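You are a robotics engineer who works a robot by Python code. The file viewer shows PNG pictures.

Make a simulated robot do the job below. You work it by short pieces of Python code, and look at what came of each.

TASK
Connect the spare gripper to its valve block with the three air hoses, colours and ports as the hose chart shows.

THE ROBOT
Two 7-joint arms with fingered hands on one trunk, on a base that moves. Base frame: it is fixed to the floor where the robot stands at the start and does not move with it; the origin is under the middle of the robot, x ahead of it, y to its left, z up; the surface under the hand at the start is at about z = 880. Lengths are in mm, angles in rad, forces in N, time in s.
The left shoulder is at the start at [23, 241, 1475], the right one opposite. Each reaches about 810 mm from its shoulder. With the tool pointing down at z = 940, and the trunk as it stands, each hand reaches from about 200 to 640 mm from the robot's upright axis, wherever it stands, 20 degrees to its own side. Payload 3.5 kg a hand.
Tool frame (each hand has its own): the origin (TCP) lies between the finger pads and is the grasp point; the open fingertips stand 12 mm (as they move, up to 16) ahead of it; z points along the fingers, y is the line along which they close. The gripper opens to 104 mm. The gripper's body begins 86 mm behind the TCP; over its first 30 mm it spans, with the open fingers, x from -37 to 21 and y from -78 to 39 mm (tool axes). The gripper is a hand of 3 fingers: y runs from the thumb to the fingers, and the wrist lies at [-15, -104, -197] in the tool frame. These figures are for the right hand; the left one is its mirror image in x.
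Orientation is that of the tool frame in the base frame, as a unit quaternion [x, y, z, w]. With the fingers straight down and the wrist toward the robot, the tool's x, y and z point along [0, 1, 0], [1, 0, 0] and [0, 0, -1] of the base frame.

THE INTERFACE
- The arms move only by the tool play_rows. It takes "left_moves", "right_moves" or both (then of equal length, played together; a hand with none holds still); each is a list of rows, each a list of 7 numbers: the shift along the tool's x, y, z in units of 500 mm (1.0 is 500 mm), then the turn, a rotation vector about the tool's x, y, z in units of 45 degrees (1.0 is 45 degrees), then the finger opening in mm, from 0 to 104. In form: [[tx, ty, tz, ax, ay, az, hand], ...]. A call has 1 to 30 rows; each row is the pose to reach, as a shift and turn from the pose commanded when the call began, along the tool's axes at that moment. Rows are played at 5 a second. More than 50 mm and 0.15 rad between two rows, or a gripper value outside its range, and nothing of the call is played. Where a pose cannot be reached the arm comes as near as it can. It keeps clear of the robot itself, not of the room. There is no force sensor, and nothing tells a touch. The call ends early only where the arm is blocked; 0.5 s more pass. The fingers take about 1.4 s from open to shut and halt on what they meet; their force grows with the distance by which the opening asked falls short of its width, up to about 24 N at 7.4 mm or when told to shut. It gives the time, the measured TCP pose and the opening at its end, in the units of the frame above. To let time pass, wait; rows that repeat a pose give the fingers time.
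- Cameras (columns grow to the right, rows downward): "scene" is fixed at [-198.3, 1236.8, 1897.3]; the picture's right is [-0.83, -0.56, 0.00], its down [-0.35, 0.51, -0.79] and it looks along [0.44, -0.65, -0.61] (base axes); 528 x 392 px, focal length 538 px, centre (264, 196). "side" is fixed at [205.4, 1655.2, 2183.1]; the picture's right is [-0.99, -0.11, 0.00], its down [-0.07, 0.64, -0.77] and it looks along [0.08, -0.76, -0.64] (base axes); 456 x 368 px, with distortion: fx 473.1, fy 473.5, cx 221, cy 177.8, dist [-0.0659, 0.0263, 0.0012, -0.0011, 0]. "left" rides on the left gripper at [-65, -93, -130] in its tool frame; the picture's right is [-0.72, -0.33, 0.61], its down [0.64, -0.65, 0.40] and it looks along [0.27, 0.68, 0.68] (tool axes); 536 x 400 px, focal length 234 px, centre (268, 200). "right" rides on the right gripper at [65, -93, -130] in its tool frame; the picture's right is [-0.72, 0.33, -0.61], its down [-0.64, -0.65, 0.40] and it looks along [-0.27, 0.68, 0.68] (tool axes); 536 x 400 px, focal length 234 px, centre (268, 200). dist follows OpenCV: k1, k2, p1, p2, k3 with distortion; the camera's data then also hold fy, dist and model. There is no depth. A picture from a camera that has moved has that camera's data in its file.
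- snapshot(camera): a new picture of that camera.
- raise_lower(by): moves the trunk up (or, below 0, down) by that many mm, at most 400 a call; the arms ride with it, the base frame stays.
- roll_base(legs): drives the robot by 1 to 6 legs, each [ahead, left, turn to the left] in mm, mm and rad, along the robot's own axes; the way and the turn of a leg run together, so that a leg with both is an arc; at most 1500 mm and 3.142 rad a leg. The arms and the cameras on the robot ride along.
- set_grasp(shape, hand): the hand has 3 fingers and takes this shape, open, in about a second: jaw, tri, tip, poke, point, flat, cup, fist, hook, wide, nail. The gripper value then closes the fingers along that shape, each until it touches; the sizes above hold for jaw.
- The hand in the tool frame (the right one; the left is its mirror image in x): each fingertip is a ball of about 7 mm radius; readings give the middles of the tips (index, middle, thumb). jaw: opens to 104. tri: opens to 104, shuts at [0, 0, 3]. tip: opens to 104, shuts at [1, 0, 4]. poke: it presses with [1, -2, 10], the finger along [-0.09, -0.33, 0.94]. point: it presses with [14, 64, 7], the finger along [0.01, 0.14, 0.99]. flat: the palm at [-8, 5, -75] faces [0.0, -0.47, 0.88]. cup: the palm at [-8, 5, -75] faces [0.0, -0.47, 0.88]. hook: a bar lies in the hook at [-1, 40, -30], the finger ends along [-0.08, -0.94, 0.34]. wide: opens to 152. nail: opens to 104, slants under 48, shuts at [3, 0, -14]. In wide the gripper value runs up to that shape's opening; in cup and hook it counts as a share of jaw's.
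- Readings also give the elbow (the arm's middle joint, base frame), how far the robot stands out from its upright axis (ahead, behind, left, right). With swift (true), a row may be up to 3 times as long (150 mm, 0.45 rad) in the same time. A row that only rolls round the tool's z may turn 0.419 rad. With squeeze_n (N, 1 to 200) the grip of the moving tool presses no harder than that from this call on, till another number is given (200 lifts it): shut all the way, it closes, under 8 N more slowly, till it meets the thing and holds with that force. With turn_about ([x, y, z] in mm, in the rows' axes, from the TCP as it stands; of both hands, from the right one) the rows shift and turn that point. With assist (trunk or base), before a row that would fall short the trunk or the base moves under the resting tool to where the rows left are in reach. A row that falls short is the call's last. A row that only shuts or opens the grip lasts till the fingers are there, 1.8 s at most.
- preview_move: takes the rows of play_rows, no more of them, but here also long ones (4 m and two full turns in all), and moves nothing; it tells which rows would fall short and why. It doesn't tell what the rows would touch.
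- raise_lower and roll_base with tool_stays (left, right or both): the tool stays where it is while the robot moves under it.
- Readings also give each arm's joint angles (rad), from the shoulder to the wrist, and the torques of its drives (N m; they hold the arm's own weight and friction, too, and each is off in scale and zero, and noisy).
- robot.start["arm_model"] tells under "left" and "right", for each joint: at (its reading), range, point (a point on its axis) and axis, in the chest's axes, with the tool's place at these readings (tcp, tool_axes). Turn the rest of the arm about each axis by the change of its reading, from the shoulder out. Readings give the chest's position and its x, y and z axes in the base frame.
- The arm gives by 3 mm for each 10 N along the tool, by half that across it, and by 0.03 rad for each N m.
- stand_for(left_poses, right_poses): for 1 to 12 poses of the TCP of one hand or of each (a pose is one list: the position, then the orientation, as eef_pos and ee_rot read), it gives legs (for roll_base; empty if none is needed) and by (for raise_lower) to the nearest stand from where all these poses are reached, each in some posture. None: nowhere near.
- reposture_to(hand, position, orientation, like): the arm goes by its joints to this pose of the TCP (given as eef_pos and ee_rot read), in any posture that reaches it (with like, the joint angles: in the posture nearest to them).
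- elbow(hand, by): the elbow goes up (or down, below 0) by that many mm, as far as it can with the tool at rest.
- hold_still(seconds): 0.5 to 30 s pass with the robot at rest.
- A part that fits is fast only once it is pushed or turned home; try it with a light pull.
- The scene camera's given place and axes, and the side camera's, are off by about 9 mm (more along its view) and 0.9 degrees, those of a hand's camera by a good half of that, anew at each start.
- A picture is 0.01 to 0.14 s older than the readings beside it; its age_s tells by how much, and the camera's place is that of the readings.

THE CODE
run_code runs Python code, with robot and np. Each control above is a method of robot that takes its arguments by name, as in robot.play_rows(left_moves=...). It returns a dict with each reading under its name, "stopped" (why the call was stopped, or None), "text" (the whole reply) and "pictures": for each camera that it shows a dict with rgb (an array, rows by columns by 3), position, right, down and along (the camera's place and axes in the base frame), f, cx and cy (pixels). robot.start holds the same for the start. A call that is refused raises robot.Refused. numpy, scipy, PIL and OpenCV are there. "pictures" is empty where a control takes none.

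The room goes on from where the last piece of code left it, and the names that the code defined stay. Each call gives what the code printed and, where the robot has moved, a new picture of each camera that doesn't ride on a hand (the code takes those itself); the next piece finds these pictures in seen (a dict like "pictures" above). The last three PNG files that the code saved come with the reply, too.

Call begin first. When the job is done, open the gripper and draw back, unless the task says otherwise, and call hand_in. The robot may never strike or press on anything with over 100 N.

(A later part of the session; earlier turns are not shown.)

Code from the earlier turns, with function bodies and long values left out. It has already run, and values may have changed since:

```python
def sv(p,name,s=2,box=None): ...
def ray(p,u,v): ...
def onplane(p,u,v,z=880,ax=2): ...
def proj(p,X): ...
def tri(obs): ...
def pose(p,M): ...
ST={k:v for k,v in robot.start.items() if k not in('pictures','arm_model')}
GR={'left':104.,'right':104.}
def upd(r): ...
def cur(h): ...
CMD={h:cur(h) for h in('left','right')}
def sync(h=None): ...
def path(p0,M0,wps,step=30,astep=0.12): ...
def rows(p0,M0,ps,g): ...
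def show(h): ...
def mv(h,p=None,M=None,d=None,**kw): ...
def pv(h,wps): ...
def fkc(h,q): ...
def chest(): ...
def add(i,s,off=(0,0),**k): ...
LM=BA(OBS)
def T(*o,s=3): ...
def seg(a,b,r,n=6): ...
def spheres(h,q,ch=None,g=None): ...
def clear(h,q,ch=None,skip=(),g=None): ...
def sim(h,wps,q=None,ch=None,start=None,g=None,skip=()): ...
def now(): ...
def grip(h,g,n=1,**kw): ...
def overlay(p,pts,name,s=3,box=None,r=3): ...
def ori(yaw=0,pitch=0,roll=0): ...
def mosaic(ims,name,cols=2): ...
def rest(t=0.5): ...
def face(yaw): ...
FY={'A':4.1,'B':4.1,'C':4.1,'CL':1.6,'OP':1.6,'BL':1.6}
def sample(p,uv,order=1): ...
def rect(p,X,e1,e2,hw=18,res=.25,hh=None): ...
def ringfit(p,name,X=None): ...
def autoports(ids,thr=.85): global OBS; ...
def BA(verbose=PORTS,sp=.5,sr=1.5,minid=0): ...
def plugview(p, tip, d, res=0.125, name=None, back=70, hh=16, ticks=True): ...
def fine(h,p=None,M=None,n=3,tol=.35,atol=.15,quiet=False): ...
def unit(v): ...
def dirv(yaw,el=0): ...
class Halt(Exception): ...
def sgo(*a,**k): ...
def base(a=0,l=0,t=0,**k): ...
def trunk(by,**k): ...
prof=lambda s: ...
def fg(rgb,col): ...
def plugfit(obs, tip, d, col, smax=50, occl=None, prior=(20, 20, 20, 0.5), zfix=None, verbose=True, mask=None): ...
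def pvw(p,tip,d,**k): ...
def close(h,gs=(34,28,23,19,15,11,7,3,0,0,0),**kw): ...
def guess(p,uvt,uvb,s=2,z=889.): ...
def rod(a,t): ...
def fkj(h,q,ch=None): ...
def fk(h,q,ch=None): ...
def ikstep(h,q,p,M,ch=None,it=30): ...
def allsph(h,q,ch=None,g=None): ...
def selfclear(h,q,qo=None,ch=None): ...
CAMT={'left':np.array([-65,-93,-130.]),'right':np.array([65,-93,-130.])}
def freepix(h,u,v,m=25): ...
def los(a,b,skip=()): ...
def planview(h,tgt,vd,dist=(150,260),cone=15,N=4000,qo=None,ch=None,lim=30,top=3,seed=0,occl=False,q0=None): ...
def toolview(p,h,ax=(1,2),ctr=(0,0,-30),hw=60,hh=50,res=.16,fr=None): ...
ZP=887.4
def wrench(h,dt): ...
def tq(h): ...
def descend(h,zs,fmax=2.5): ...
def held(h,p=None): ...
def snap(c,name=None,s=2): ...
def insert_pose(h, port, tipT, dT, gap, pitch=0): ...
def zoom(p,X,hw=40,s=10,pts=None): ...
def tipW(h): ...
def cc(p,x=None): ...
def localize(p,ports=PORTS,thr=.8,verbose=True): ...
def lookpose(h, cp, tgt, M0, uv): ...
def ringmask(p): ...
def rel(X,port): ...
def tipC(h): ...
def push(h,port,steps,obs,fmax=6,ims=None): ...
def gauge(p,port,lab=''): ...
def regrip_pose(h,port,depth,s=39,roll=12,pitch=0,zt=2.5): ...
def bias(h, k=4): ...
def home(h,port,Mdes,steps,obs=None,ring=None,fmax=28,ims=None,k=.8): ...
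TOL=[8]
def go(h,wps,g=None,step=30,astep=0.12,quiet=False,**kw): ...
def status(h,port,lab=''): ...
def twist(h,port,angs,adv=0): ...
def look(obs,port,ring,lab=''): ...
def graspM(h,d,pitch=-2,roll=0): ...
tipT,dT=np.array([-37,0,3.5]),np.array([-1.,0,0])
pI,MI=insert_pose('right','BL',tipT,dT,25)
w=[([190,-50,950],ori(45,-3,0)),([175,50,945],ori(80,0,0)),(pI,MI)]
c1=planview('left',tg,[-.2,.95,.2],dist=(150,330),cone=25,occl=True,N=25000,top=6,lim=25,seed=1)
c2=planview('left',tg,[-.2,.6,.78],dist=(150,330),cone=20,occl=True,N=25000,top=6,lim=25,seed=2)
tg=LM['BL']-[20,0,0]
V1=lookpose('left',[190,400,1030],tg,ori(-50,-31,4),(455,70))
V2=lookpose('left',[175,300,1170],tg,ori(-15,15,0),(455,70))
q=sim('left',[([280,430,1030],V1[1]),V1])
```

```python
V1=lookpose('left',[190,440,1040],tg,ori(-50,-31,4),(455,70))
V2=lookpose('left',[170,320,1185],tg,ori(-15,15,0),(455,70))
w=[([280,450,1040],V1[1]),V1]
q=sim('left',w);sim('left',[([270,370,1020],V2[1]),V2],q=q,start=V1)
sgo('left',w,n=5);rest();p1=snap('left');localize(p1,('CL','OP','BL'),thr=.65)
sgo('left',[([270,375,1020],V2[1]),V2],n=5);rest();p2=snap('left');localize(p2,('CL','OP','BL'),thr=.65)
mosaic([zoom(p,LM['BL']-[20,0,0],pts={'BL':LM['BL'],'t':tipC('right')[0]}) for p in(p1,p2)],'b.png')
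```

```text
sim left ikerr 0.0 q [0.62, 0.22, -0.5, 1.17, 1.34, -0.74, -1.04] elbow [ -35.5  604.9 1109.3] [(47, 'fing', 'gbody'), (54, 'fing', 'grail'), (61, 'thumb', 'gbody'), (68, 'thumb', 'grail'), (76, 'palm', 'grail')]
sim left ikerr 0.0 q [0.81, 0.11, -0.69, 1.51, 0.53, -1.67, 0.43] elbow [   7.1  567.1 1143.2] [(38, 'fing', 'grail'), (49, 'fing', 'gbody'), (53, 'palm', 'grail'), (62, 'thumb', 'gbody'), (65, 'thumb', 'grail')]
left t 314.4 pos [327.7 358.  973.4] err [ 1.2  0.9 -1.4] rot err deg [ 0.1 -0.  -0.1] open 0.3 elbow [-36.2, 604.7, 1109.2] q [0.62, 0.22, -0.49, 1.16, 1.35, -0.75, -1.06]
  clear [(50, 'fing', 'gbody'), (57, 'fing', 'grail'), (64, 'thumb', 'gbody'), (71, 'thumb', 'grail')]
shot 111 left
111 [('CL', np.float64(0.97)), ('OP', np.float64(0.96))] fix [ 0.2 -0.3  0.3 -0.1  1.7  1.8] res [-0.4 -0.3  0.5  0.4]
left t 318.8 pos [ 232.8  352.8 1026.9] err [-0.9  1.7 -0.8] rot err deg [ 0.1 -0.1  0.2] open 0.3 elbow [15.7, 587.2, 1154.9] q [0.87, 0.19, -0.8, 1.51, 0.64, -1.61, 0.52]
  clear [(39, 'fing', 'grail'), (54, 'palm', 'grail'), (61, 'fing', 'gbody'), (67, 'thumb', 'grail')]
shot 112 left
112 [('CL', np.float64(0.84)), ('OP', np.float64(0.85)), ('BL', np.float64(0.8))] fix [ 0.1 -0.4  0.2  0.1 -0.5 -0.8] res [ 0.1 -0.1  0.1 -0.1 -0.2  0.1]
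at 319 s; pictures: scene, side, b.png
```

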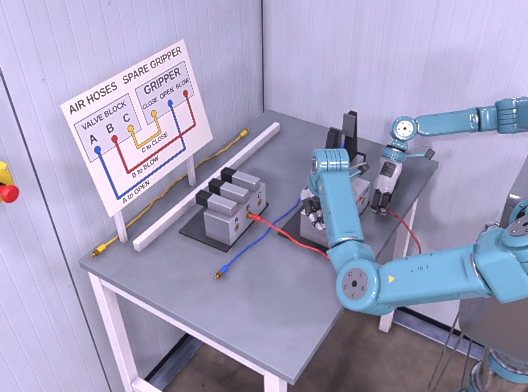

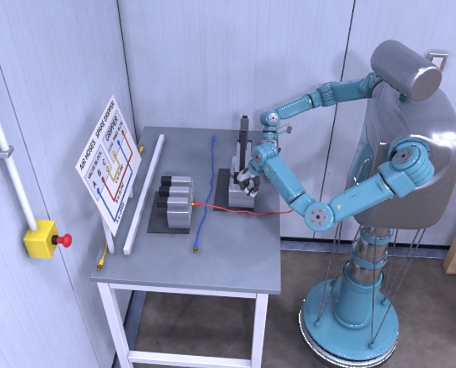

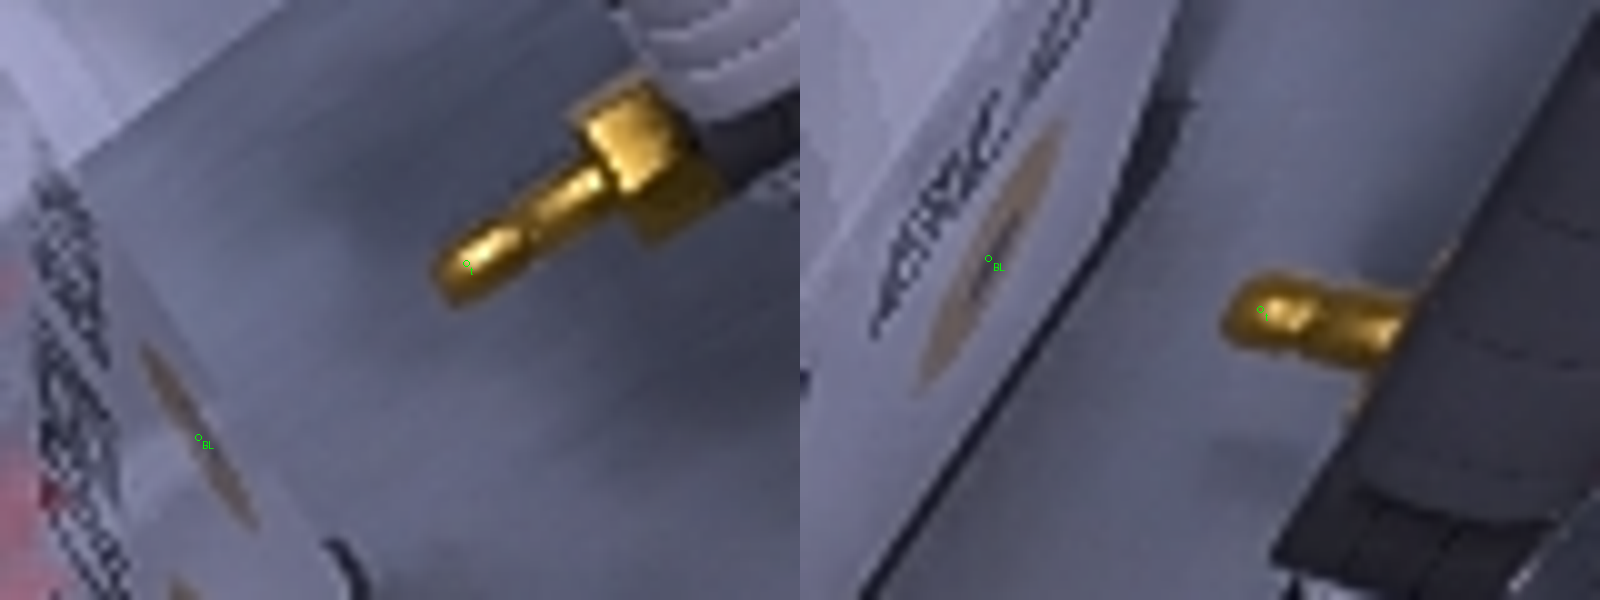

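```python
t0,d0=tipC('right')
tw,dw=plugfit([(p1,None),(p2,None)],t0+[2.5,0,0],d0,'red',smax=21,occl=12,prior=(20,20,20,.1))
pc,Mc=CMD['right'];print('rel',rel(tw,'BL'),'tool',Mc.T@(tw-pc),(Mc.T@dw*53))
def rear(h,po,u,v):
    tp,M=po['tcp'];o,dd=ray(cc(po),(240 if h=='left' else 196)+u/5,200+v/5);o=M.T@(o-tp);dd=M.T@dd
    for y in(-1.5,0,1.5):print('rear',o+dd*(y-o[1])/dd[1])
po=snap('right');rear('right',po,272,181)
mosaic([pvw(p,tw,dw) for p in(p1,p2,po)],'a.png');held('right',po).save('b.png')
```

```text
tip [214.96, 108.6, 928.85] dir [0.998, 0.047, 0.05] yaw 2.7 el 2.8 rms 0.062
rel [-22.2  -0.6  -0.6] tool [-39.8  -0.6   4.1] [-52.9   1.4  -2.6]
shot 113 right
rear [12.3 -1.5  4.9]
rear [11.4  0.   7. ]
rear [10.5  1.5  9.1]
9.1 [[6.0, 10.5, 3.9], [-11.7, 11.8, 4.2], [-0.7, -14.2, 3.1]]
at 319 s; pictures: a.png, b.png
```

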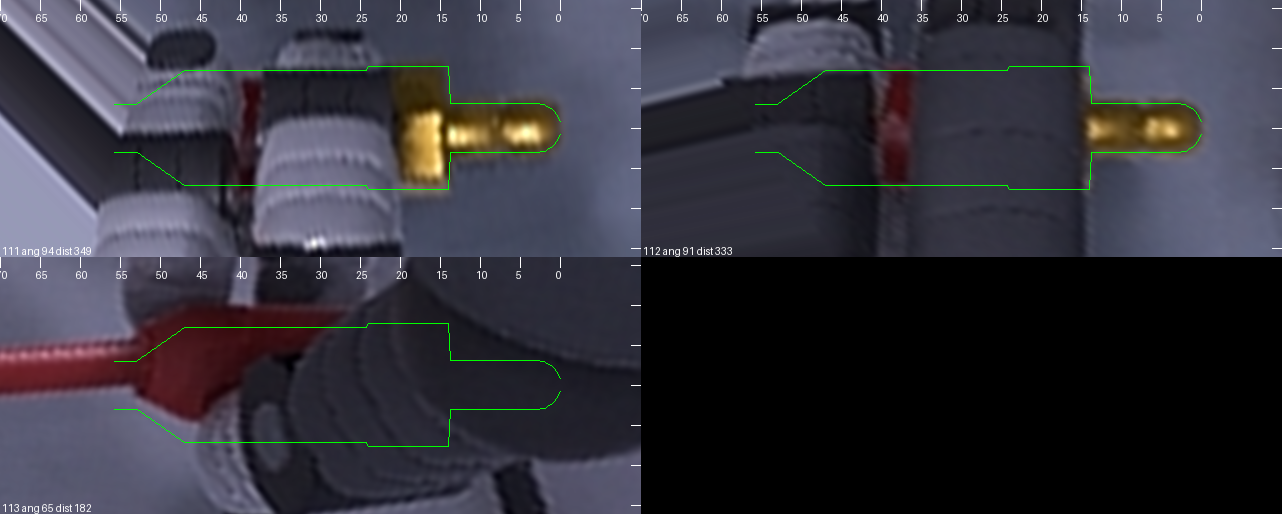

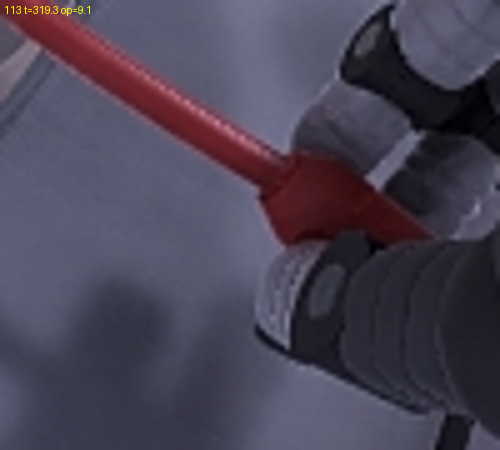

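```python
tipT=Mc.T@(tw-pc);dT=unit([-53,.3,-1.5]);n,t,up=face(FY['BL'])
sim('right',[insert_pose('right','BL',tipT,dT,-12)],g=10)
pI,MI=insert_pose('right','BL',tipT,dT,4)
mv('right',pI,MI,step=5);rest()
p=snap('left');localize(p,('CL','OP'),thr=.65)
t1,d1=plugfit([(p,None)],*tipC('right'),'red',smax=10,prior=(3,3,3,.02),mask={p['id']:ringmask(p)});print(rel(t1,'BL'))
mosaic([zoom(p,LM['BL']-[10,0,0],pts={'BL':LM['BL'],'t':tipC('right')[0]}),pvw(p,LM['BL']-4*n,n)],'b.png')
```

```text
sim right ikerr 0.0 q [0.88, 0.67, -1.05, 1.25, 1.67, -1.2, -1.27] elbow [ -22.5  -97.1 1187.5] [(2, 'fing', 'gbody'), (3, 'wrist', 'grail'), (8, 'palm', 'grail'), (11, 'thumb', 'gbody'), (22, 'fing', 'grail')]
right t 320.6 pos [194.7 112.5 934.3] err [ 1.2  3.  -0.4] rot err deg [-0.3 -0.  -0.1] open 9.1 elbow [-28.5, -108.1, 1186.0] q [0.85, 0.71, -1.04, 1.35, 1.65, -1.18, -1.22]
shot 114 left
114 [('CL', np.float64(0.84)), ('OP', np.float64(0.84))] fix [-0.  -0.3  0.1  0.5 -0.2 -0.3] res [ 0.  -0.2 -0.1  0.1]
tip [232.77, 109.64, 929.07] dir [1.0, 0.021, 0.001] yaw 1.2 el 0.0 rms 0.113
[-4.4  0.1 -0.4]
at 321 s; pictures: scene, side, b.png
```

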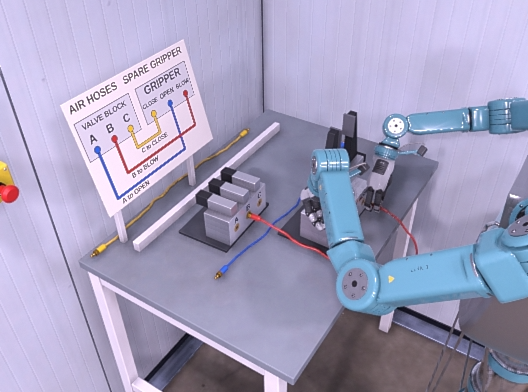

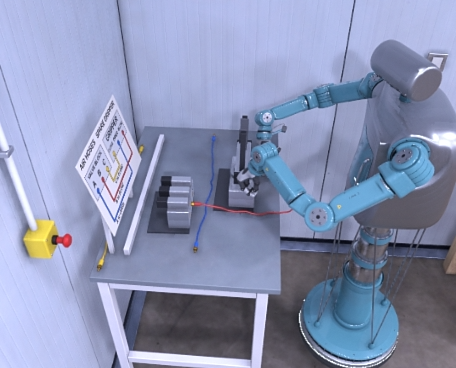

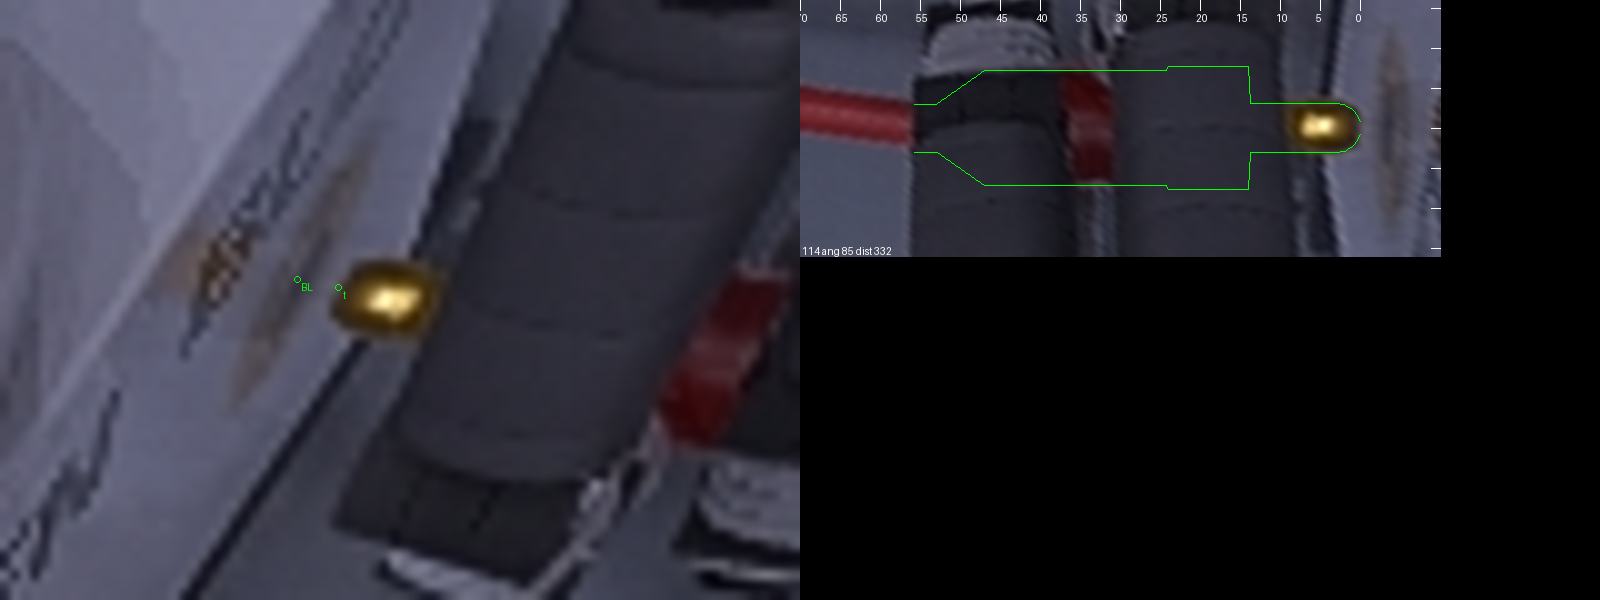

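```python
mv('right',d=.3*up+1.5*n,quiet=True);T0=tq('right');TOL[0]=30
push('right','BL',[2,2,2,2,1.5,1.5,1.5,1.5],None,fmax=7.5)
ims=[];look('left','BL',('CL','OP'));ims.append(held('right'));mosaic(ims,'a.png');snap('left','b.png')
```

```text
cmd tip [-0.5 -0.   0.3] meas [-1.   1.  -0.7] F [ 0.9 -0.3  0.1] op 8.9
cmd tip [ 1.5 -0.   0.3] meas [ 1.4  1.  -0.4] F [-0.4 -0.3 -0.5] op 7.9
cmd tip [ 3.5 -0.   0.3] meas [ 3.9  0.8 -0.1] F [-0.8 -1.1 -1. ] op 7.3
cmd tip [ 5.5 -0.   0.3] meas [ 3.8  0.6 -0.7] F [-3.4 -1.2  0.2] op 7.3
cmd tip [ 7.  -0.   0.3] meas [ 4.8  0.9 -0.3] F [-4. -0. -1.] op 7.3
cmd tip [ 8.5 -0.   0.3] meas [5.4 1.  0.4] F [-3.4  0.7 -2. ] op 7.2
cmd tip [10.  -0.   0.3] meas [ 6.3  1.7 -1.3] F [-5.2 -0.1 -0.9] op 7.2
cmd tip [11.5 -0.   0.3] meas [ 8.2  1.  -2. ] F [-4.5  0.2 -1. ] op 7.2
shot 115 left
shot 116 right
7.6 [[6.0, 10.5, 3.9], [-11.4, 11.6, 4.0], [1.5, -13.5, 2.6]]
shot 117 left
at 327 s; pictures: scene, side, a.png, b.png
```

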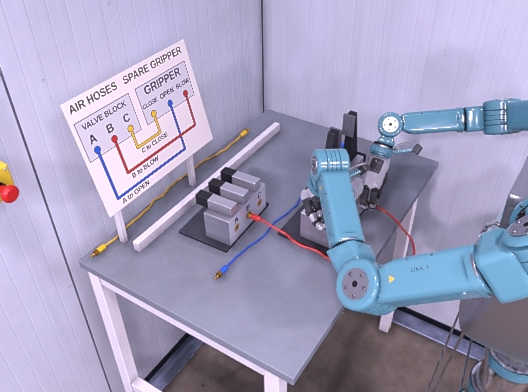

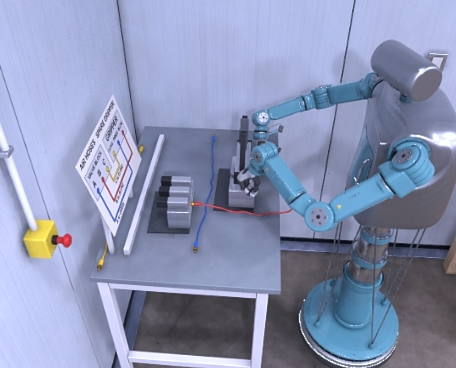

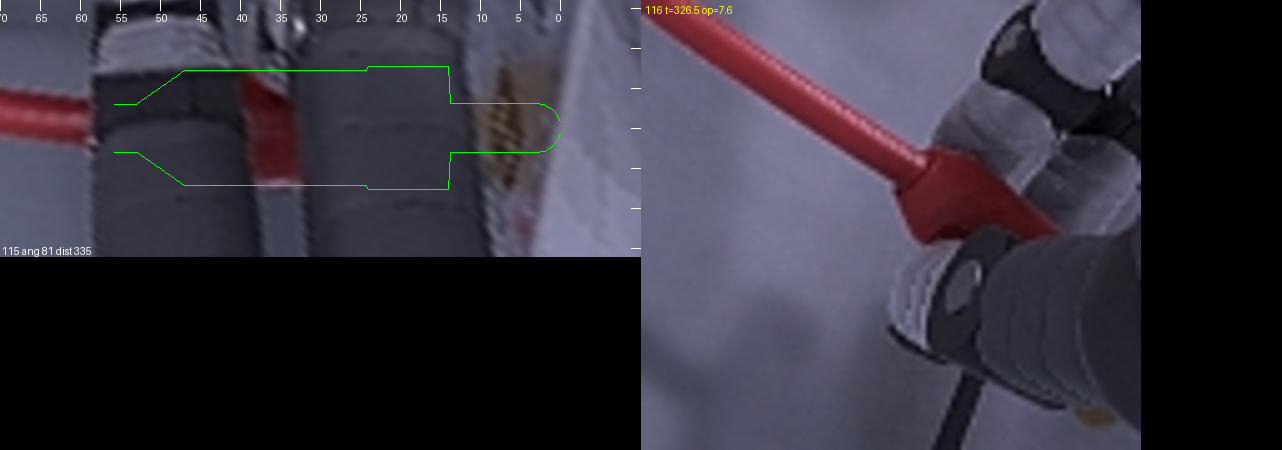

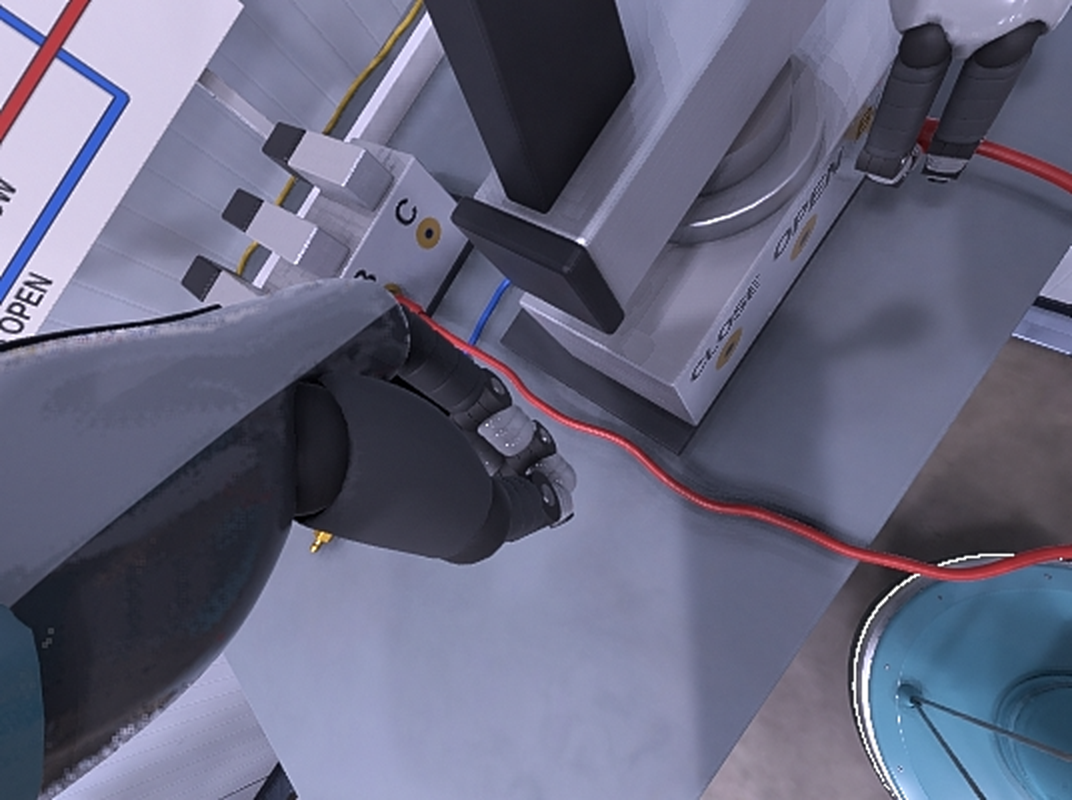

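```python
push('right','BL',[1.5,1.5],None,fmax=8.5);push('right','BL',[-3,-2],None)
for g in (12,16,20,24,28): upd(robot.play_rows(right_moves=[[0,0,0,0,0,0,g]]))
GR['right']=28.;rest();TOL[0]=8
pg,Mg=regrip_pose('right','BL',9,s=40)
mv('right',pg-12*n,Mg,step=5,astep=.05);bias('right')
ims=[];look('left','BL',('CL','OP'));ims.append(held('right'));mosaic(ims,'a.png')
```

```text
cmd tip [13.  -0.   0.3] meas [10.3  1.9 -1.7] F [-6.9 -0.7  0.2] op 7.7
cmd tip [14.5 -0.   0.3] meas [11.5  0.9 -0.8] F [-8.6 -1.2 -0.3] op 8.4
cmd tip [11.5 -0.   0.3] meas [11.1  0.6 -0.5] F [-3.8 -0.6 -0.4] op 8.5
cmd tip [ 9.5 -0.   0.3] meas [10.  -0.  -0.8] F [ 0.5 -0.6 -1.7] op 8.5
right t 334.3 pos [193.6 109.8 931.8] err [-0.   0.7 -0.1] rot err deg [ 0.1  0.1 -0.1] open 24.5 elbow [-63.7, -137.5, 1187.4] q [0.76, 0.84, -1.05, 1.58, 1.55, -0.93, -1.24]
bias [ 0.9  0.9 -0.5] [0.6 0.3 0.3]
shot 118 left
shot 119 right
24.5 [[5.7, 21.5, 3.8], [-11.2, 21.0, 4.0], [-0.5, -21.0, 2.8]]
at 337 s; pictures: scene, side, a.png
```

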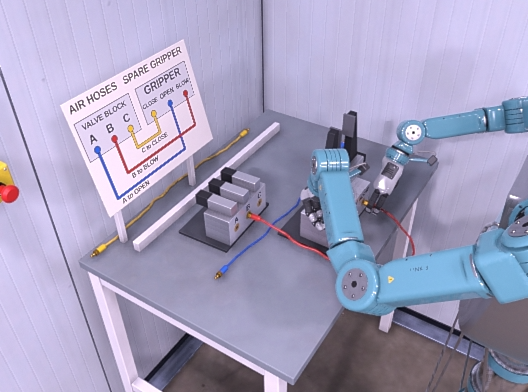

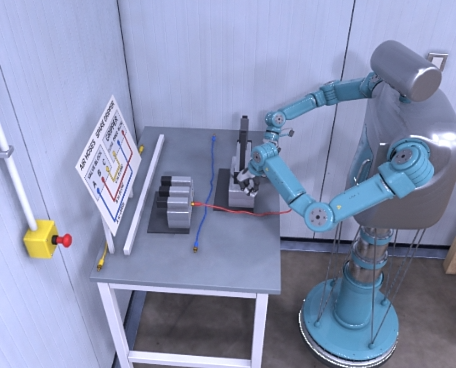

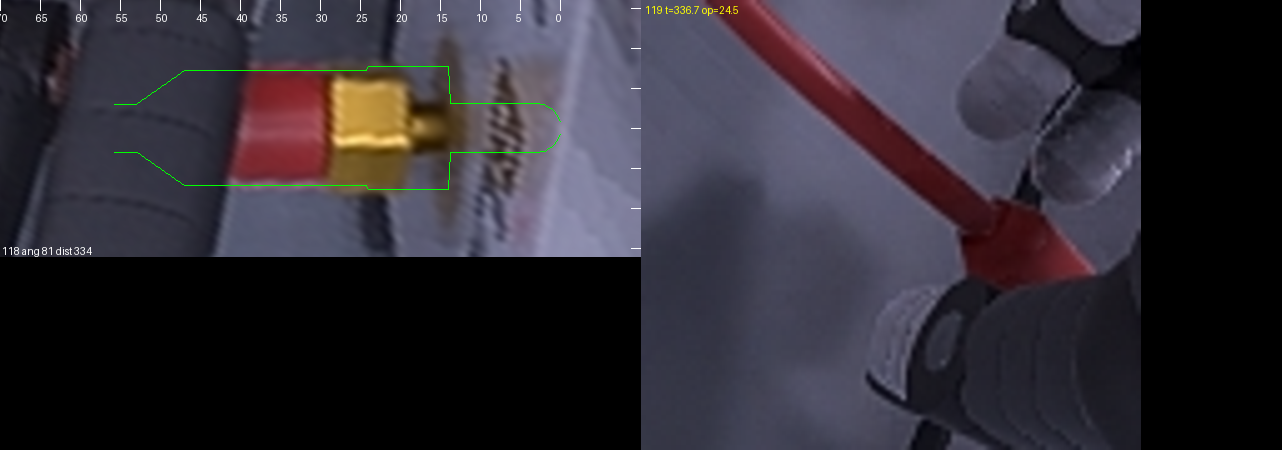

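```python
pg,Mg=regrip_pose('right','BL',9,s=40.5)
mv('right',pg,Mg,step=5);rest();T0=tq('right');TOL[0]=30
grip('right',0,squeeze_n=22);rest();status('right','BL')
ims=[];rg_=('CL','OP')
home('right','BL',Mg,[3,3,2],fmax=13);look('left','BL',rg_)
for k in range(3):
    twist('right','BL',[7,-7,0],adv=2);F=status('right','BL');look('left','BL',rg_,'%.1f'%F)
mosaic(ims,'a.png');held('right').save('b.png')
```

```text
right t 337.7 pos [204.  109.7 931.1] err [-1.1  0.4 -0.8] rot err deg [ 0.1  0.2 -0.1] open 24.5 elbow [-56.5, -129.9, 1184.7] q [0.77, 0.81, -1.04, 1.53, 1.56, -0.95, -1.26]
right opening 9.1 [[5.9, 10.4, 3.8], [-10.8, 10.8, 4.3], [-0.6, -12.3, 2.6]]
 cmd [-32.    0.4   2.4] meas [-33.3   0.6   1.3] F [-0.9 -0.5 -0.1] op 8.6 thumb [-0.6, -12.3, 2.6]
cmd [-29.    0.4   2.4] meas [-32.4   0.9   2. ] rot [-0.4  0.1  0.2] F [-5.1 -0.2  0.6] op 9.2
cmd [-26.    0.4   2.4] meas [-31.6   1.3   1.9] rot [0.1 0.2 0.4] F [-8.7  0.5 -0.8] op 9.0
cmd [-24.    0.4   2.4] meas [-31.8   0.4   2.2] rot [0.2 0.1 0.2] F [-14.6  -1.2   2.7] op 9.0
shot 120 left
 cmd [-22.    0.4   2.4] meas [-28.7   0.2   1.1] F [-14.   -0.2   0.5] op 8.4 thumb [1.4, -12.3, 3.3]
shot 121 left
 cmd [-20.    0.4   2.4] meas [-26.5   0.5   2. ] F [-12.   -0.8   0.4] op 8.4 thumb [-0.1, -12.3, 3.6]
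shot 122 left
 cmd [-18.    0.4   2.4] meas [-25.7  -0.1   0.8] F [-13.1  -0.2  -0.7] op 8.6 thumb [-0.1, -12.3, 3.6]
shot 123 left
shot 124 right
8.6 [[6.9, 11.3, 4.0], [-10.8, 10.8, 4.3], [-0.1, -12.3, 3.6]]
at 351 s; pictures: scene, side, a.png, b.png
```

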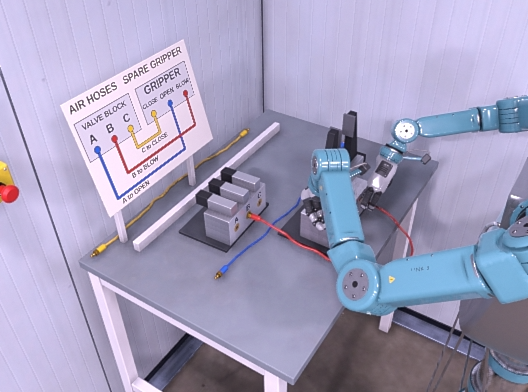

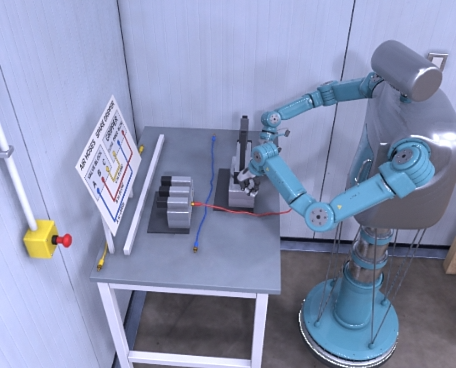

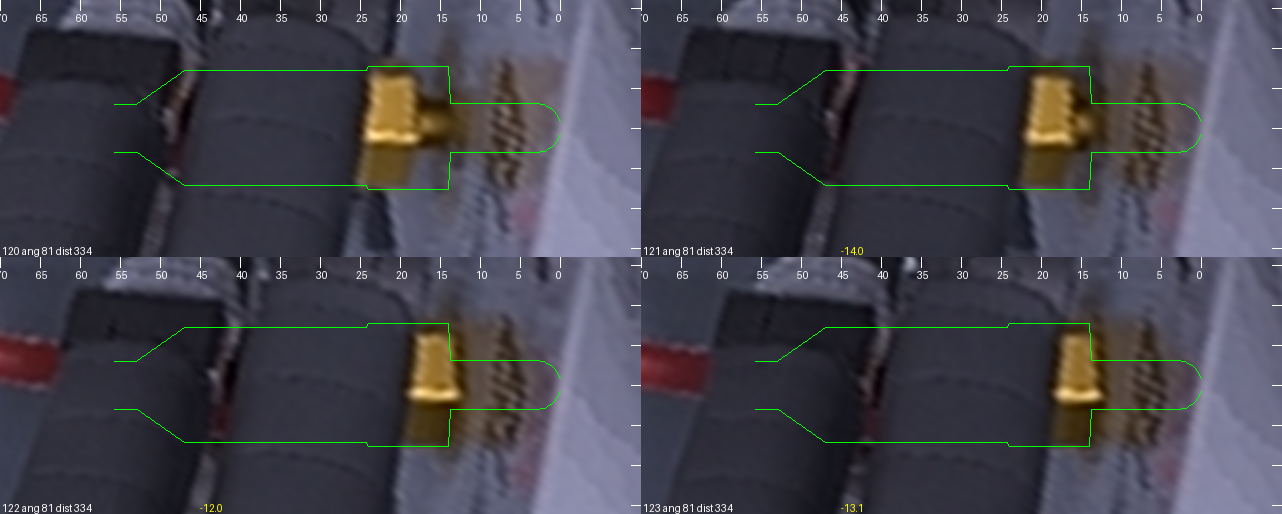

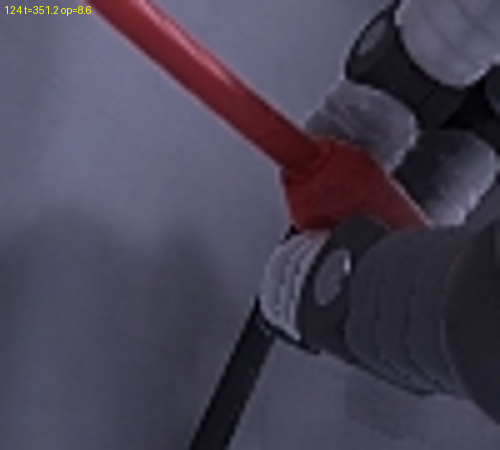

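```python
def pulltest(h,port,Mg,obs,rg_,F1=6):
    n,t,up=face(FY[port])
    for k in range(9):
        home(h,port,Mg,[-3 if k<3 else -2]);F=wrench(h,tq(h)-T0)@n
        if F>F1:break
    look(obs,port,rg_,'pull %.1f'%F)
    twist(h,port,[5,-5,0]);F2=status(h,port);look(obs,port,rg_,'after twist %.1f'%F2)
ims=[];pulltest('right','BL',Mg,'left',rg_);mosaic(ims,'a.png')
```

```text
cmd [-21.    0.4   2.4] meas [-26.2  -0.2   0.9] rot [ 0.1 -0.3  0.1] F [-8.6 -1.3 -1.2] op 8.5
cmd [-24.    0.4   2.4] meas [-26.9  -1.3   1.3] rot [-0.  -0.1  0. ] F [-3.9 -2.  -1.7] op 8.5
cmd [-27.    0.4   2.4] meas [-28.2  -0.5   2.1] rot [ 0.1 -0.3 -0.1] F [ 3.  -1.3 -4.4] op 8.1
cmd [-29.    0.4   2.4] meas [-28.4  -0.5   2.3] rot [ 0.  -0.4 -0.2] F [ 6.3 -1.4 -6.4] op 8.8
shot 125 left
 cmd [-29.    0.4   2.4] meas [-28.4  -0.2   2.5] F [ 2.6 -1.9 -2.9] op 8.9 thumb [-1.2, -13.0, 2.5]
shot 126 left
at 357 s; pictures: scene, side, a.png
```

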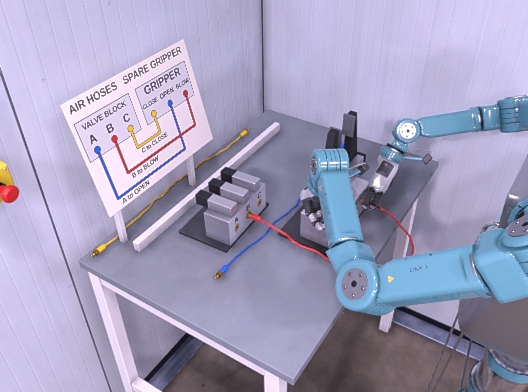

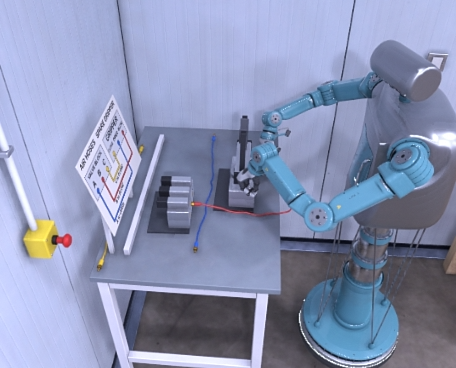

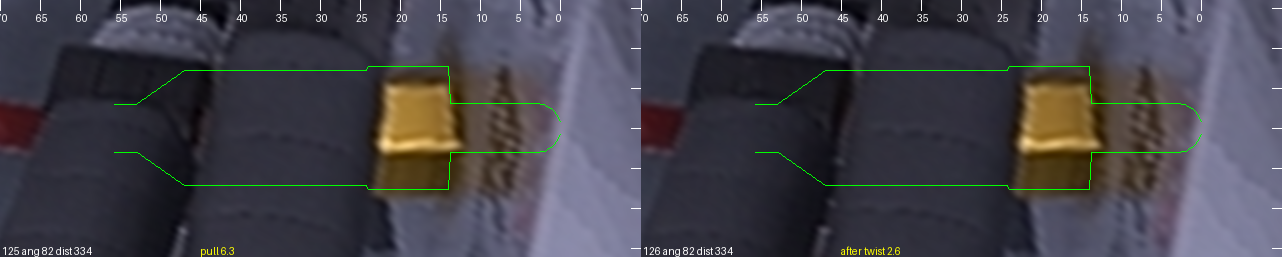

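```python
grip('right',30,n=4);TOL[0]=8;mv('right',d=[-5,0,35],step=8)
ims=[];look('left','BL',rg_);ims[0].save('b.png')
sgo('right',[([170,20,1020],ori(60,-5,-5)),([150,-60,1090],ori(15,-10,0))],n=5)
sgo('left',[([230,450,1040],ori(-10,0,0))],n=6)
ps=snap('scene');pd=snap('side');mosaic([overlay(ps,[],None,s=4,box=(290,160,490,330)),overlay(pd,[],None,s=4,box=(180,120,380,290))],'a.png')
```

```text
right opening 28.8 [[5.7, 21.6, 4.0], [-11.2, 22.6, 4.7], [-0.2, -23.5, 3.3]]
right t 360.8 pos [203.2 109.3 967.3] err [ 0.1 -0.1  0.4] rot err deg [-0.1  0.   0.1] open 28.8 elbow [-55.8, -143.8, 1202.6] q [0.83, 0.86, -1.05, 1.62, 1.57, -0.98, -1.19]
shot 127 left
right t 365.6 pos [ 147.9  -60.7 1089.2] err [-2.1 -0.7 -0.8] rot err deg [-0.1  0.1 -0.1] open 28.8 elbow [-212.7, -234.5, 1362.6] q [0.64, 1.69, -0.96, 2.22, 0.91, -0.5, 0.7]
  clear [(57, 'upper', 'wallR'), (63, 'fore', 'wallR'), (140, 'fing', 'grail'), (168, 'fing', 'gbody')]
left t 366.9 pos [ 230.5  450.9 1040.4] err [0.5 0.9 0.4] rot err deg [-0.1  0.2 -0.1] open 0.3 elbow [-44.5, 679.7, 1135.1] q [0.66, 0.5, -0.72, 1.96, 0.43, -1.52, 0.66]
  clear [(145, 'fing', 'table'), (145, 'thumb', 'table'), (146, 'fing', 'grail'), (155, 'palm', 'grail')]
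shot 128 scene
shot 129 side
at 367 s; pictures: scene, side, b.png, a.png
```

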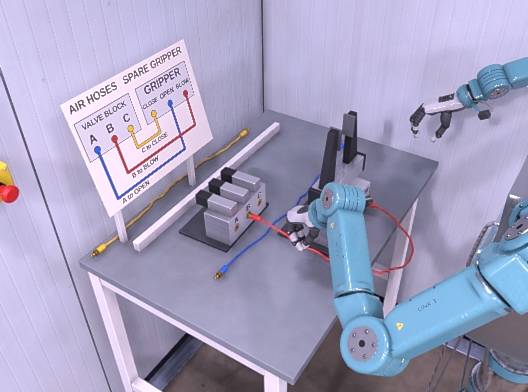

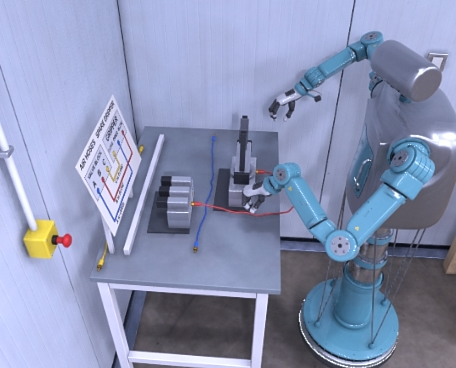

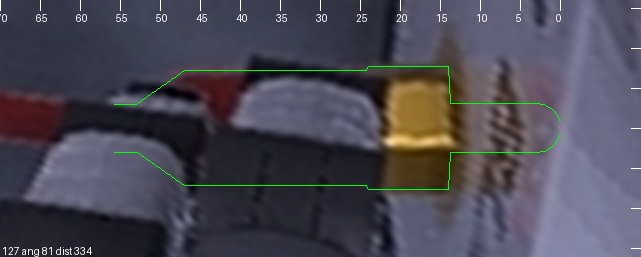

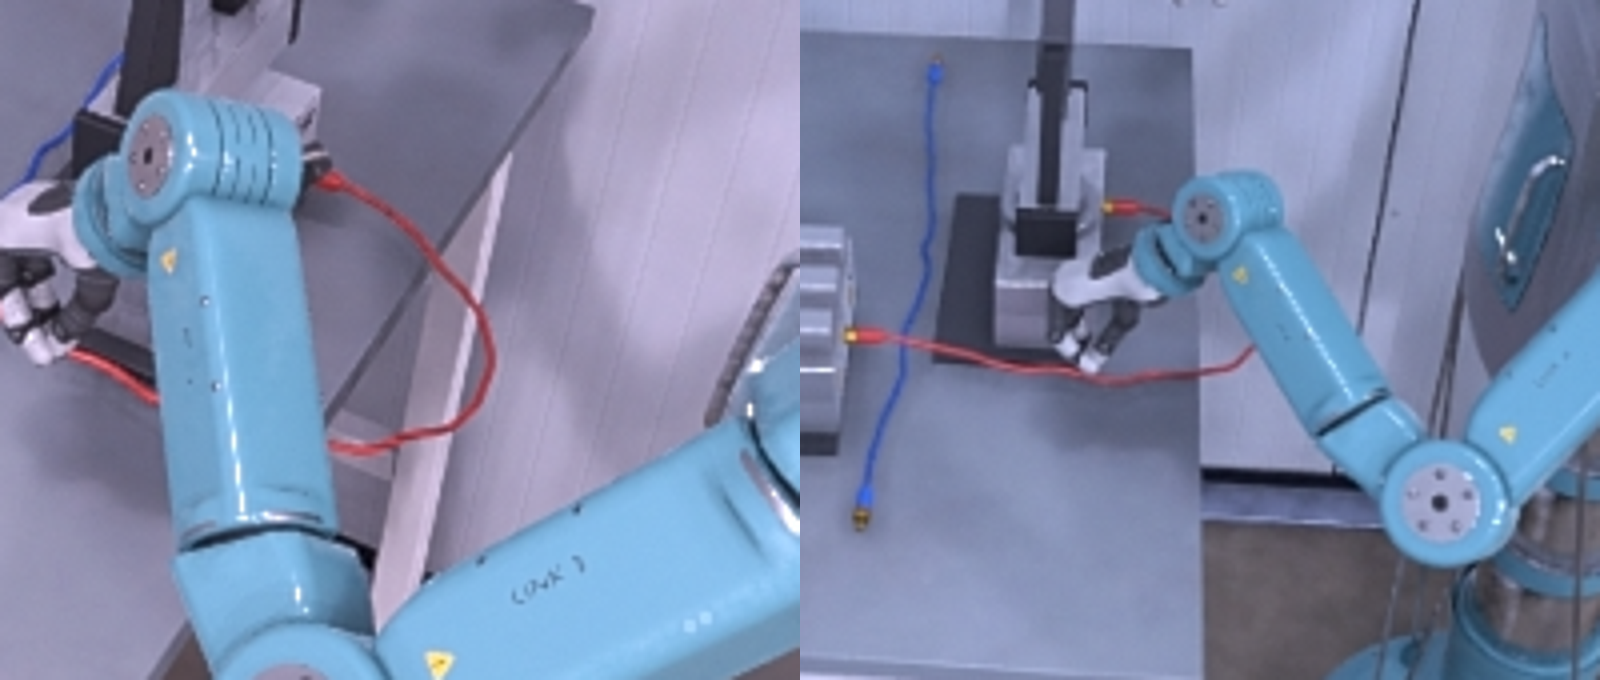

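```python
base(185)
grip('left',34,n=3)
sgo('left',[([445,540,945],ori(0,0,0))],n=6);rest();p=snap('left','a.png')
tip,d=plugfit([(p,None)],[429,542,ZP],dirv(90.7),'blue',zfix=ZP)
pvw(p,tip,d).save('b.png')
```

```text
left [ 420.4  452.3 1039.4] elbow [145.2, 677.0, 1132.3] [(59, 'fing', 'valves'), (65, 'fing', 'vbody'), (73, 'thumb', 'valves')]
right [ 338.8  -59.6 1088.9] elbow [-24.8, -231.4, 1366.7] [(57, 'upper', 'wallR'), (63, 'fore', 'wallR'), (119, 'fing', 'grail')]
base [-69.4, 308.8, -0.0] chest [-48.6, 309.5, 1346.5] out [533.0, 240.0, 441.0, 609.0]
left opening 32.4 [[-5.3, 24.7, 3.4], [11.3, 23.6, 3.9], [-0.1, -25.2, 2.8]]
left t 371.9 pos [442.8 541.1 944.3] err [-2.2  1.1 -0.7] rot err deg [-0.1 -0.1 -0. ] open 32.6 elbow [103.0, 703.7, 1121.1] q [0.49, 0.59, -0.66, 1.72, 0.35, -1.2, 0.68]
  clear [(49, 'fing', 'table'), (49, 'thumb', 'table'), (91, 'fing', 'vbody'), (99, 'palm', 'vbody')]
shot 130 left
tip [430.45, 541.99, 887.4] dir [-0.023, 1.0, -0.0] yaw 91.3 el -0.0 rms 0.109
at 372 s; pictures: scene, side, a.png, b.png
```

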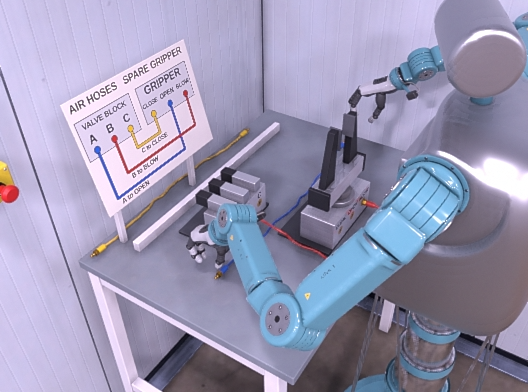

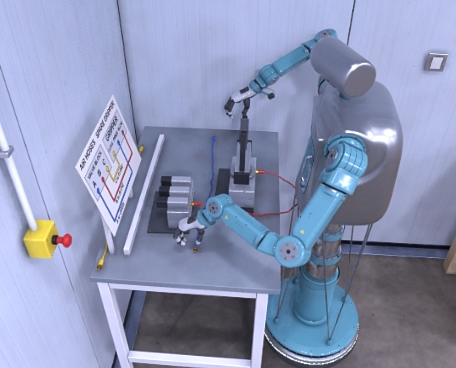

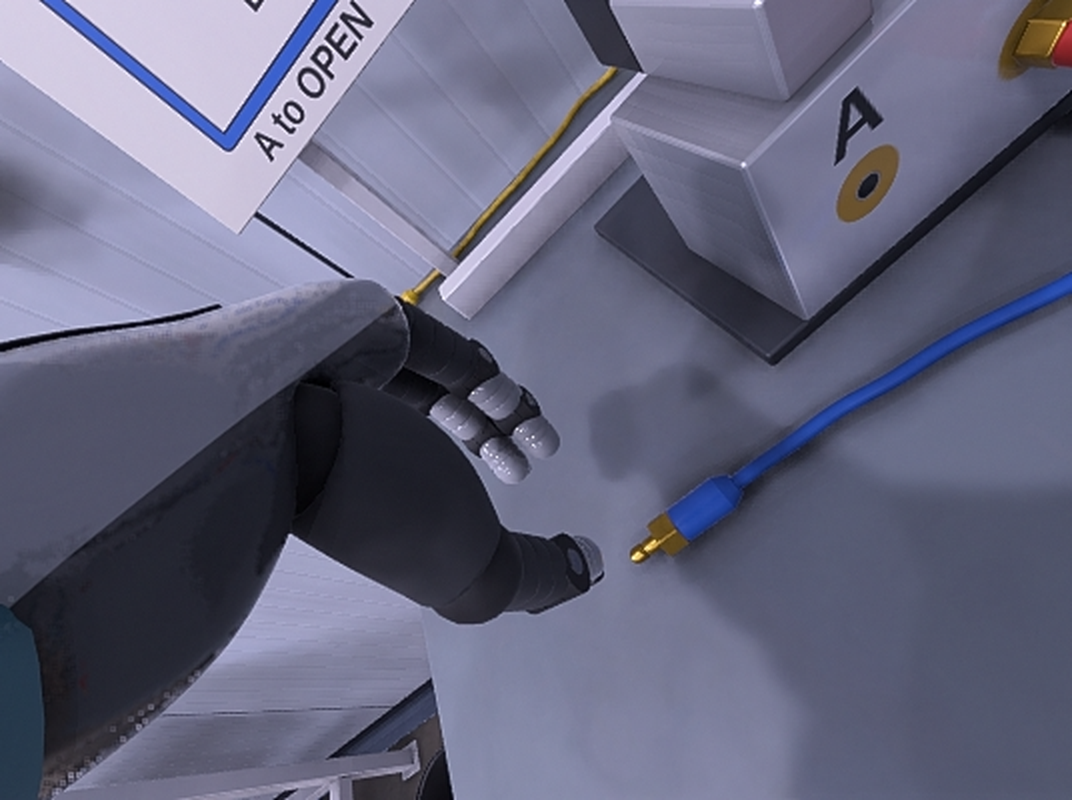

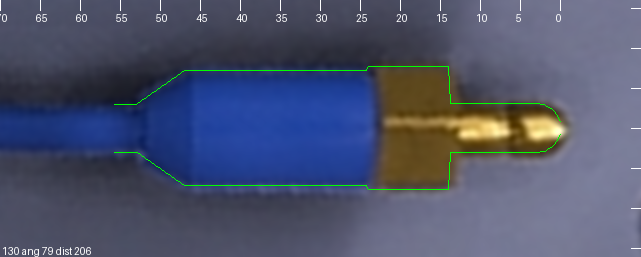

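```python
def pick(h,tip,d,pitch=-2,s=38,sq=9,zs=(895,893,892,891,890,889,888),fmax=2.5,roll=0):
    Mg=graspM(h,d,pitch,roll);G=tip-s*d
    sgo(h,[([G[0],G[1],925],Mg),([G[0],G[1],907],Mg)],n=4,step=10,lim=12);bias(h);mv(h,[G[0],G[1],899],step=5,quiet=True)
    descend(h,zs,fmax=fmax)
    ims=[held(h)]
    grip(h,24,n=2,squeeze_n=sq);grip(h,0,squeeze_n=sq);rest();ims.append(held(h))
    mv(h,d=[0,0,14],step=4,quiet=True);rest(1);ims.append(held(h));mosaic(ims,'a.png',3)
pick('left',tip+[-.4,0,0],d)
```

```text
left t 374.8 pos [427.6 503.1 906.9] err [-3.3 -0.9 -0.1] rot err deg [ 0.1 -0.2  0.1] open 32.6 elbow [90.6, 681.1, 1097.8] q [0.42, 0.5, -0.71, 1.7, 0.15, -1.15, 0.79]
  clear [(10, 'thumb', 'table'), (12, 'fing', 'table'), (53, 'fing', 'vbody'), (58, 'palm', 'vbody')]
bias [-2.5 -1.4 -0.3] [0.9 0.1 0.5]
895 [430.4, 504.4, 894.6] F [-0. -0. -0.]
893 [430.2, 504.2, 893.3] F [ 0.4 -0.2 -0.3]
892 [430.3, 504.0, 893.1] F [-0.3 -0.1  1.6]
891 [430.2, 504.0, 893.0] F [-0.5 -0.   3.2]
shot 131 left
33.0 [[-5.3, 24.7, 3.4], [11.3, 23.6, 3.9], [-0.1, -25.2, 2.8]]
left opening 18.7 [[-5.7, 16.4, 4.5], [11.8, 17.1, 3.4], [0.4, -12.9, 1.8]]
left opening 16.2 [[-5.2, 12.7, 2.9], [10.9, 14.0, 2.9], [-1.1, -11.7, 1.5]]
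shot 132 left
15.5 [[-5.2, 12.7, 2.9], [10.9, 14.0, 2.9], [-1.1, -11.7, 1.5]]
shot 133 left
15.4 [[-5.2, 12.7, 2.9], [10.9, 14.0, 2.9], [-1.1, -11.7, 1.5]]
at 384 s; pictures: scene, side, a.png
```

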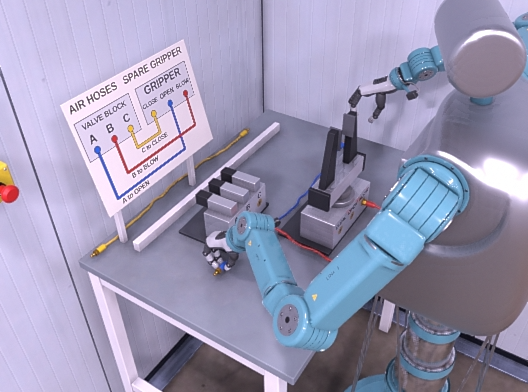

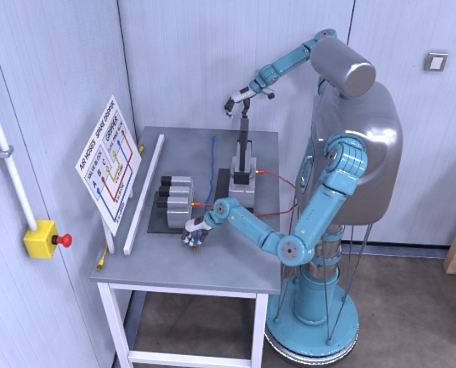

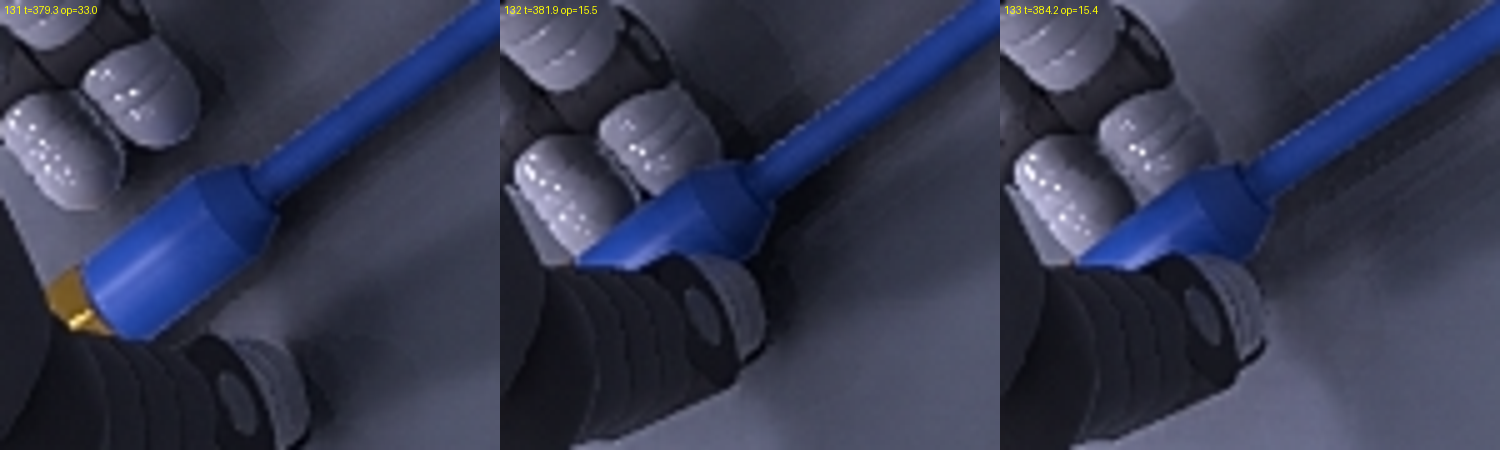

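```python
mv('left',d=[0,0,-13],step=4,quiet=True);grip('left',26,n=4);rest();mv('left',d=[0,0,-2],quiet=True);rest();ims=[held('left')]
grip('left',0,squeeze_n=9);rest();ims.append(held('left'))
mv('left',d=[0,0,15],step=4,quiet=True);rest(1);ims.append(held('left'));mosaic(ims,'a.png',3)
```

```text
left opening 28.3 [[-6.2, 20.1, 4.3], [12.0, 19.8, 3.3], [0.4, -22.9, 3.4]]
shot 134 left
25.8 [[-6.2, 20.1, 4.3], [12.0, 19.8, 3.3], [0.5, -20.9, 3.1]]
left opening 10.2 [[-5.7, 12.3, 4.0], [11.3, 10.6, 4.1], [0.3, -15.8, 2.8]]
shot 135 left
9.3 [[-6.1, 11.1, 3.7], [11.9, 12.0, 4.2], [-0.3, -14.8, 2.9]]
shot 136 left
9.8 [[-6.0, 11.4, 3.9], [11.6, 9.9, 3.9], [-0.3, -14.8, 2.9]]
at 393 s; pictures: scene, side, a.png
```

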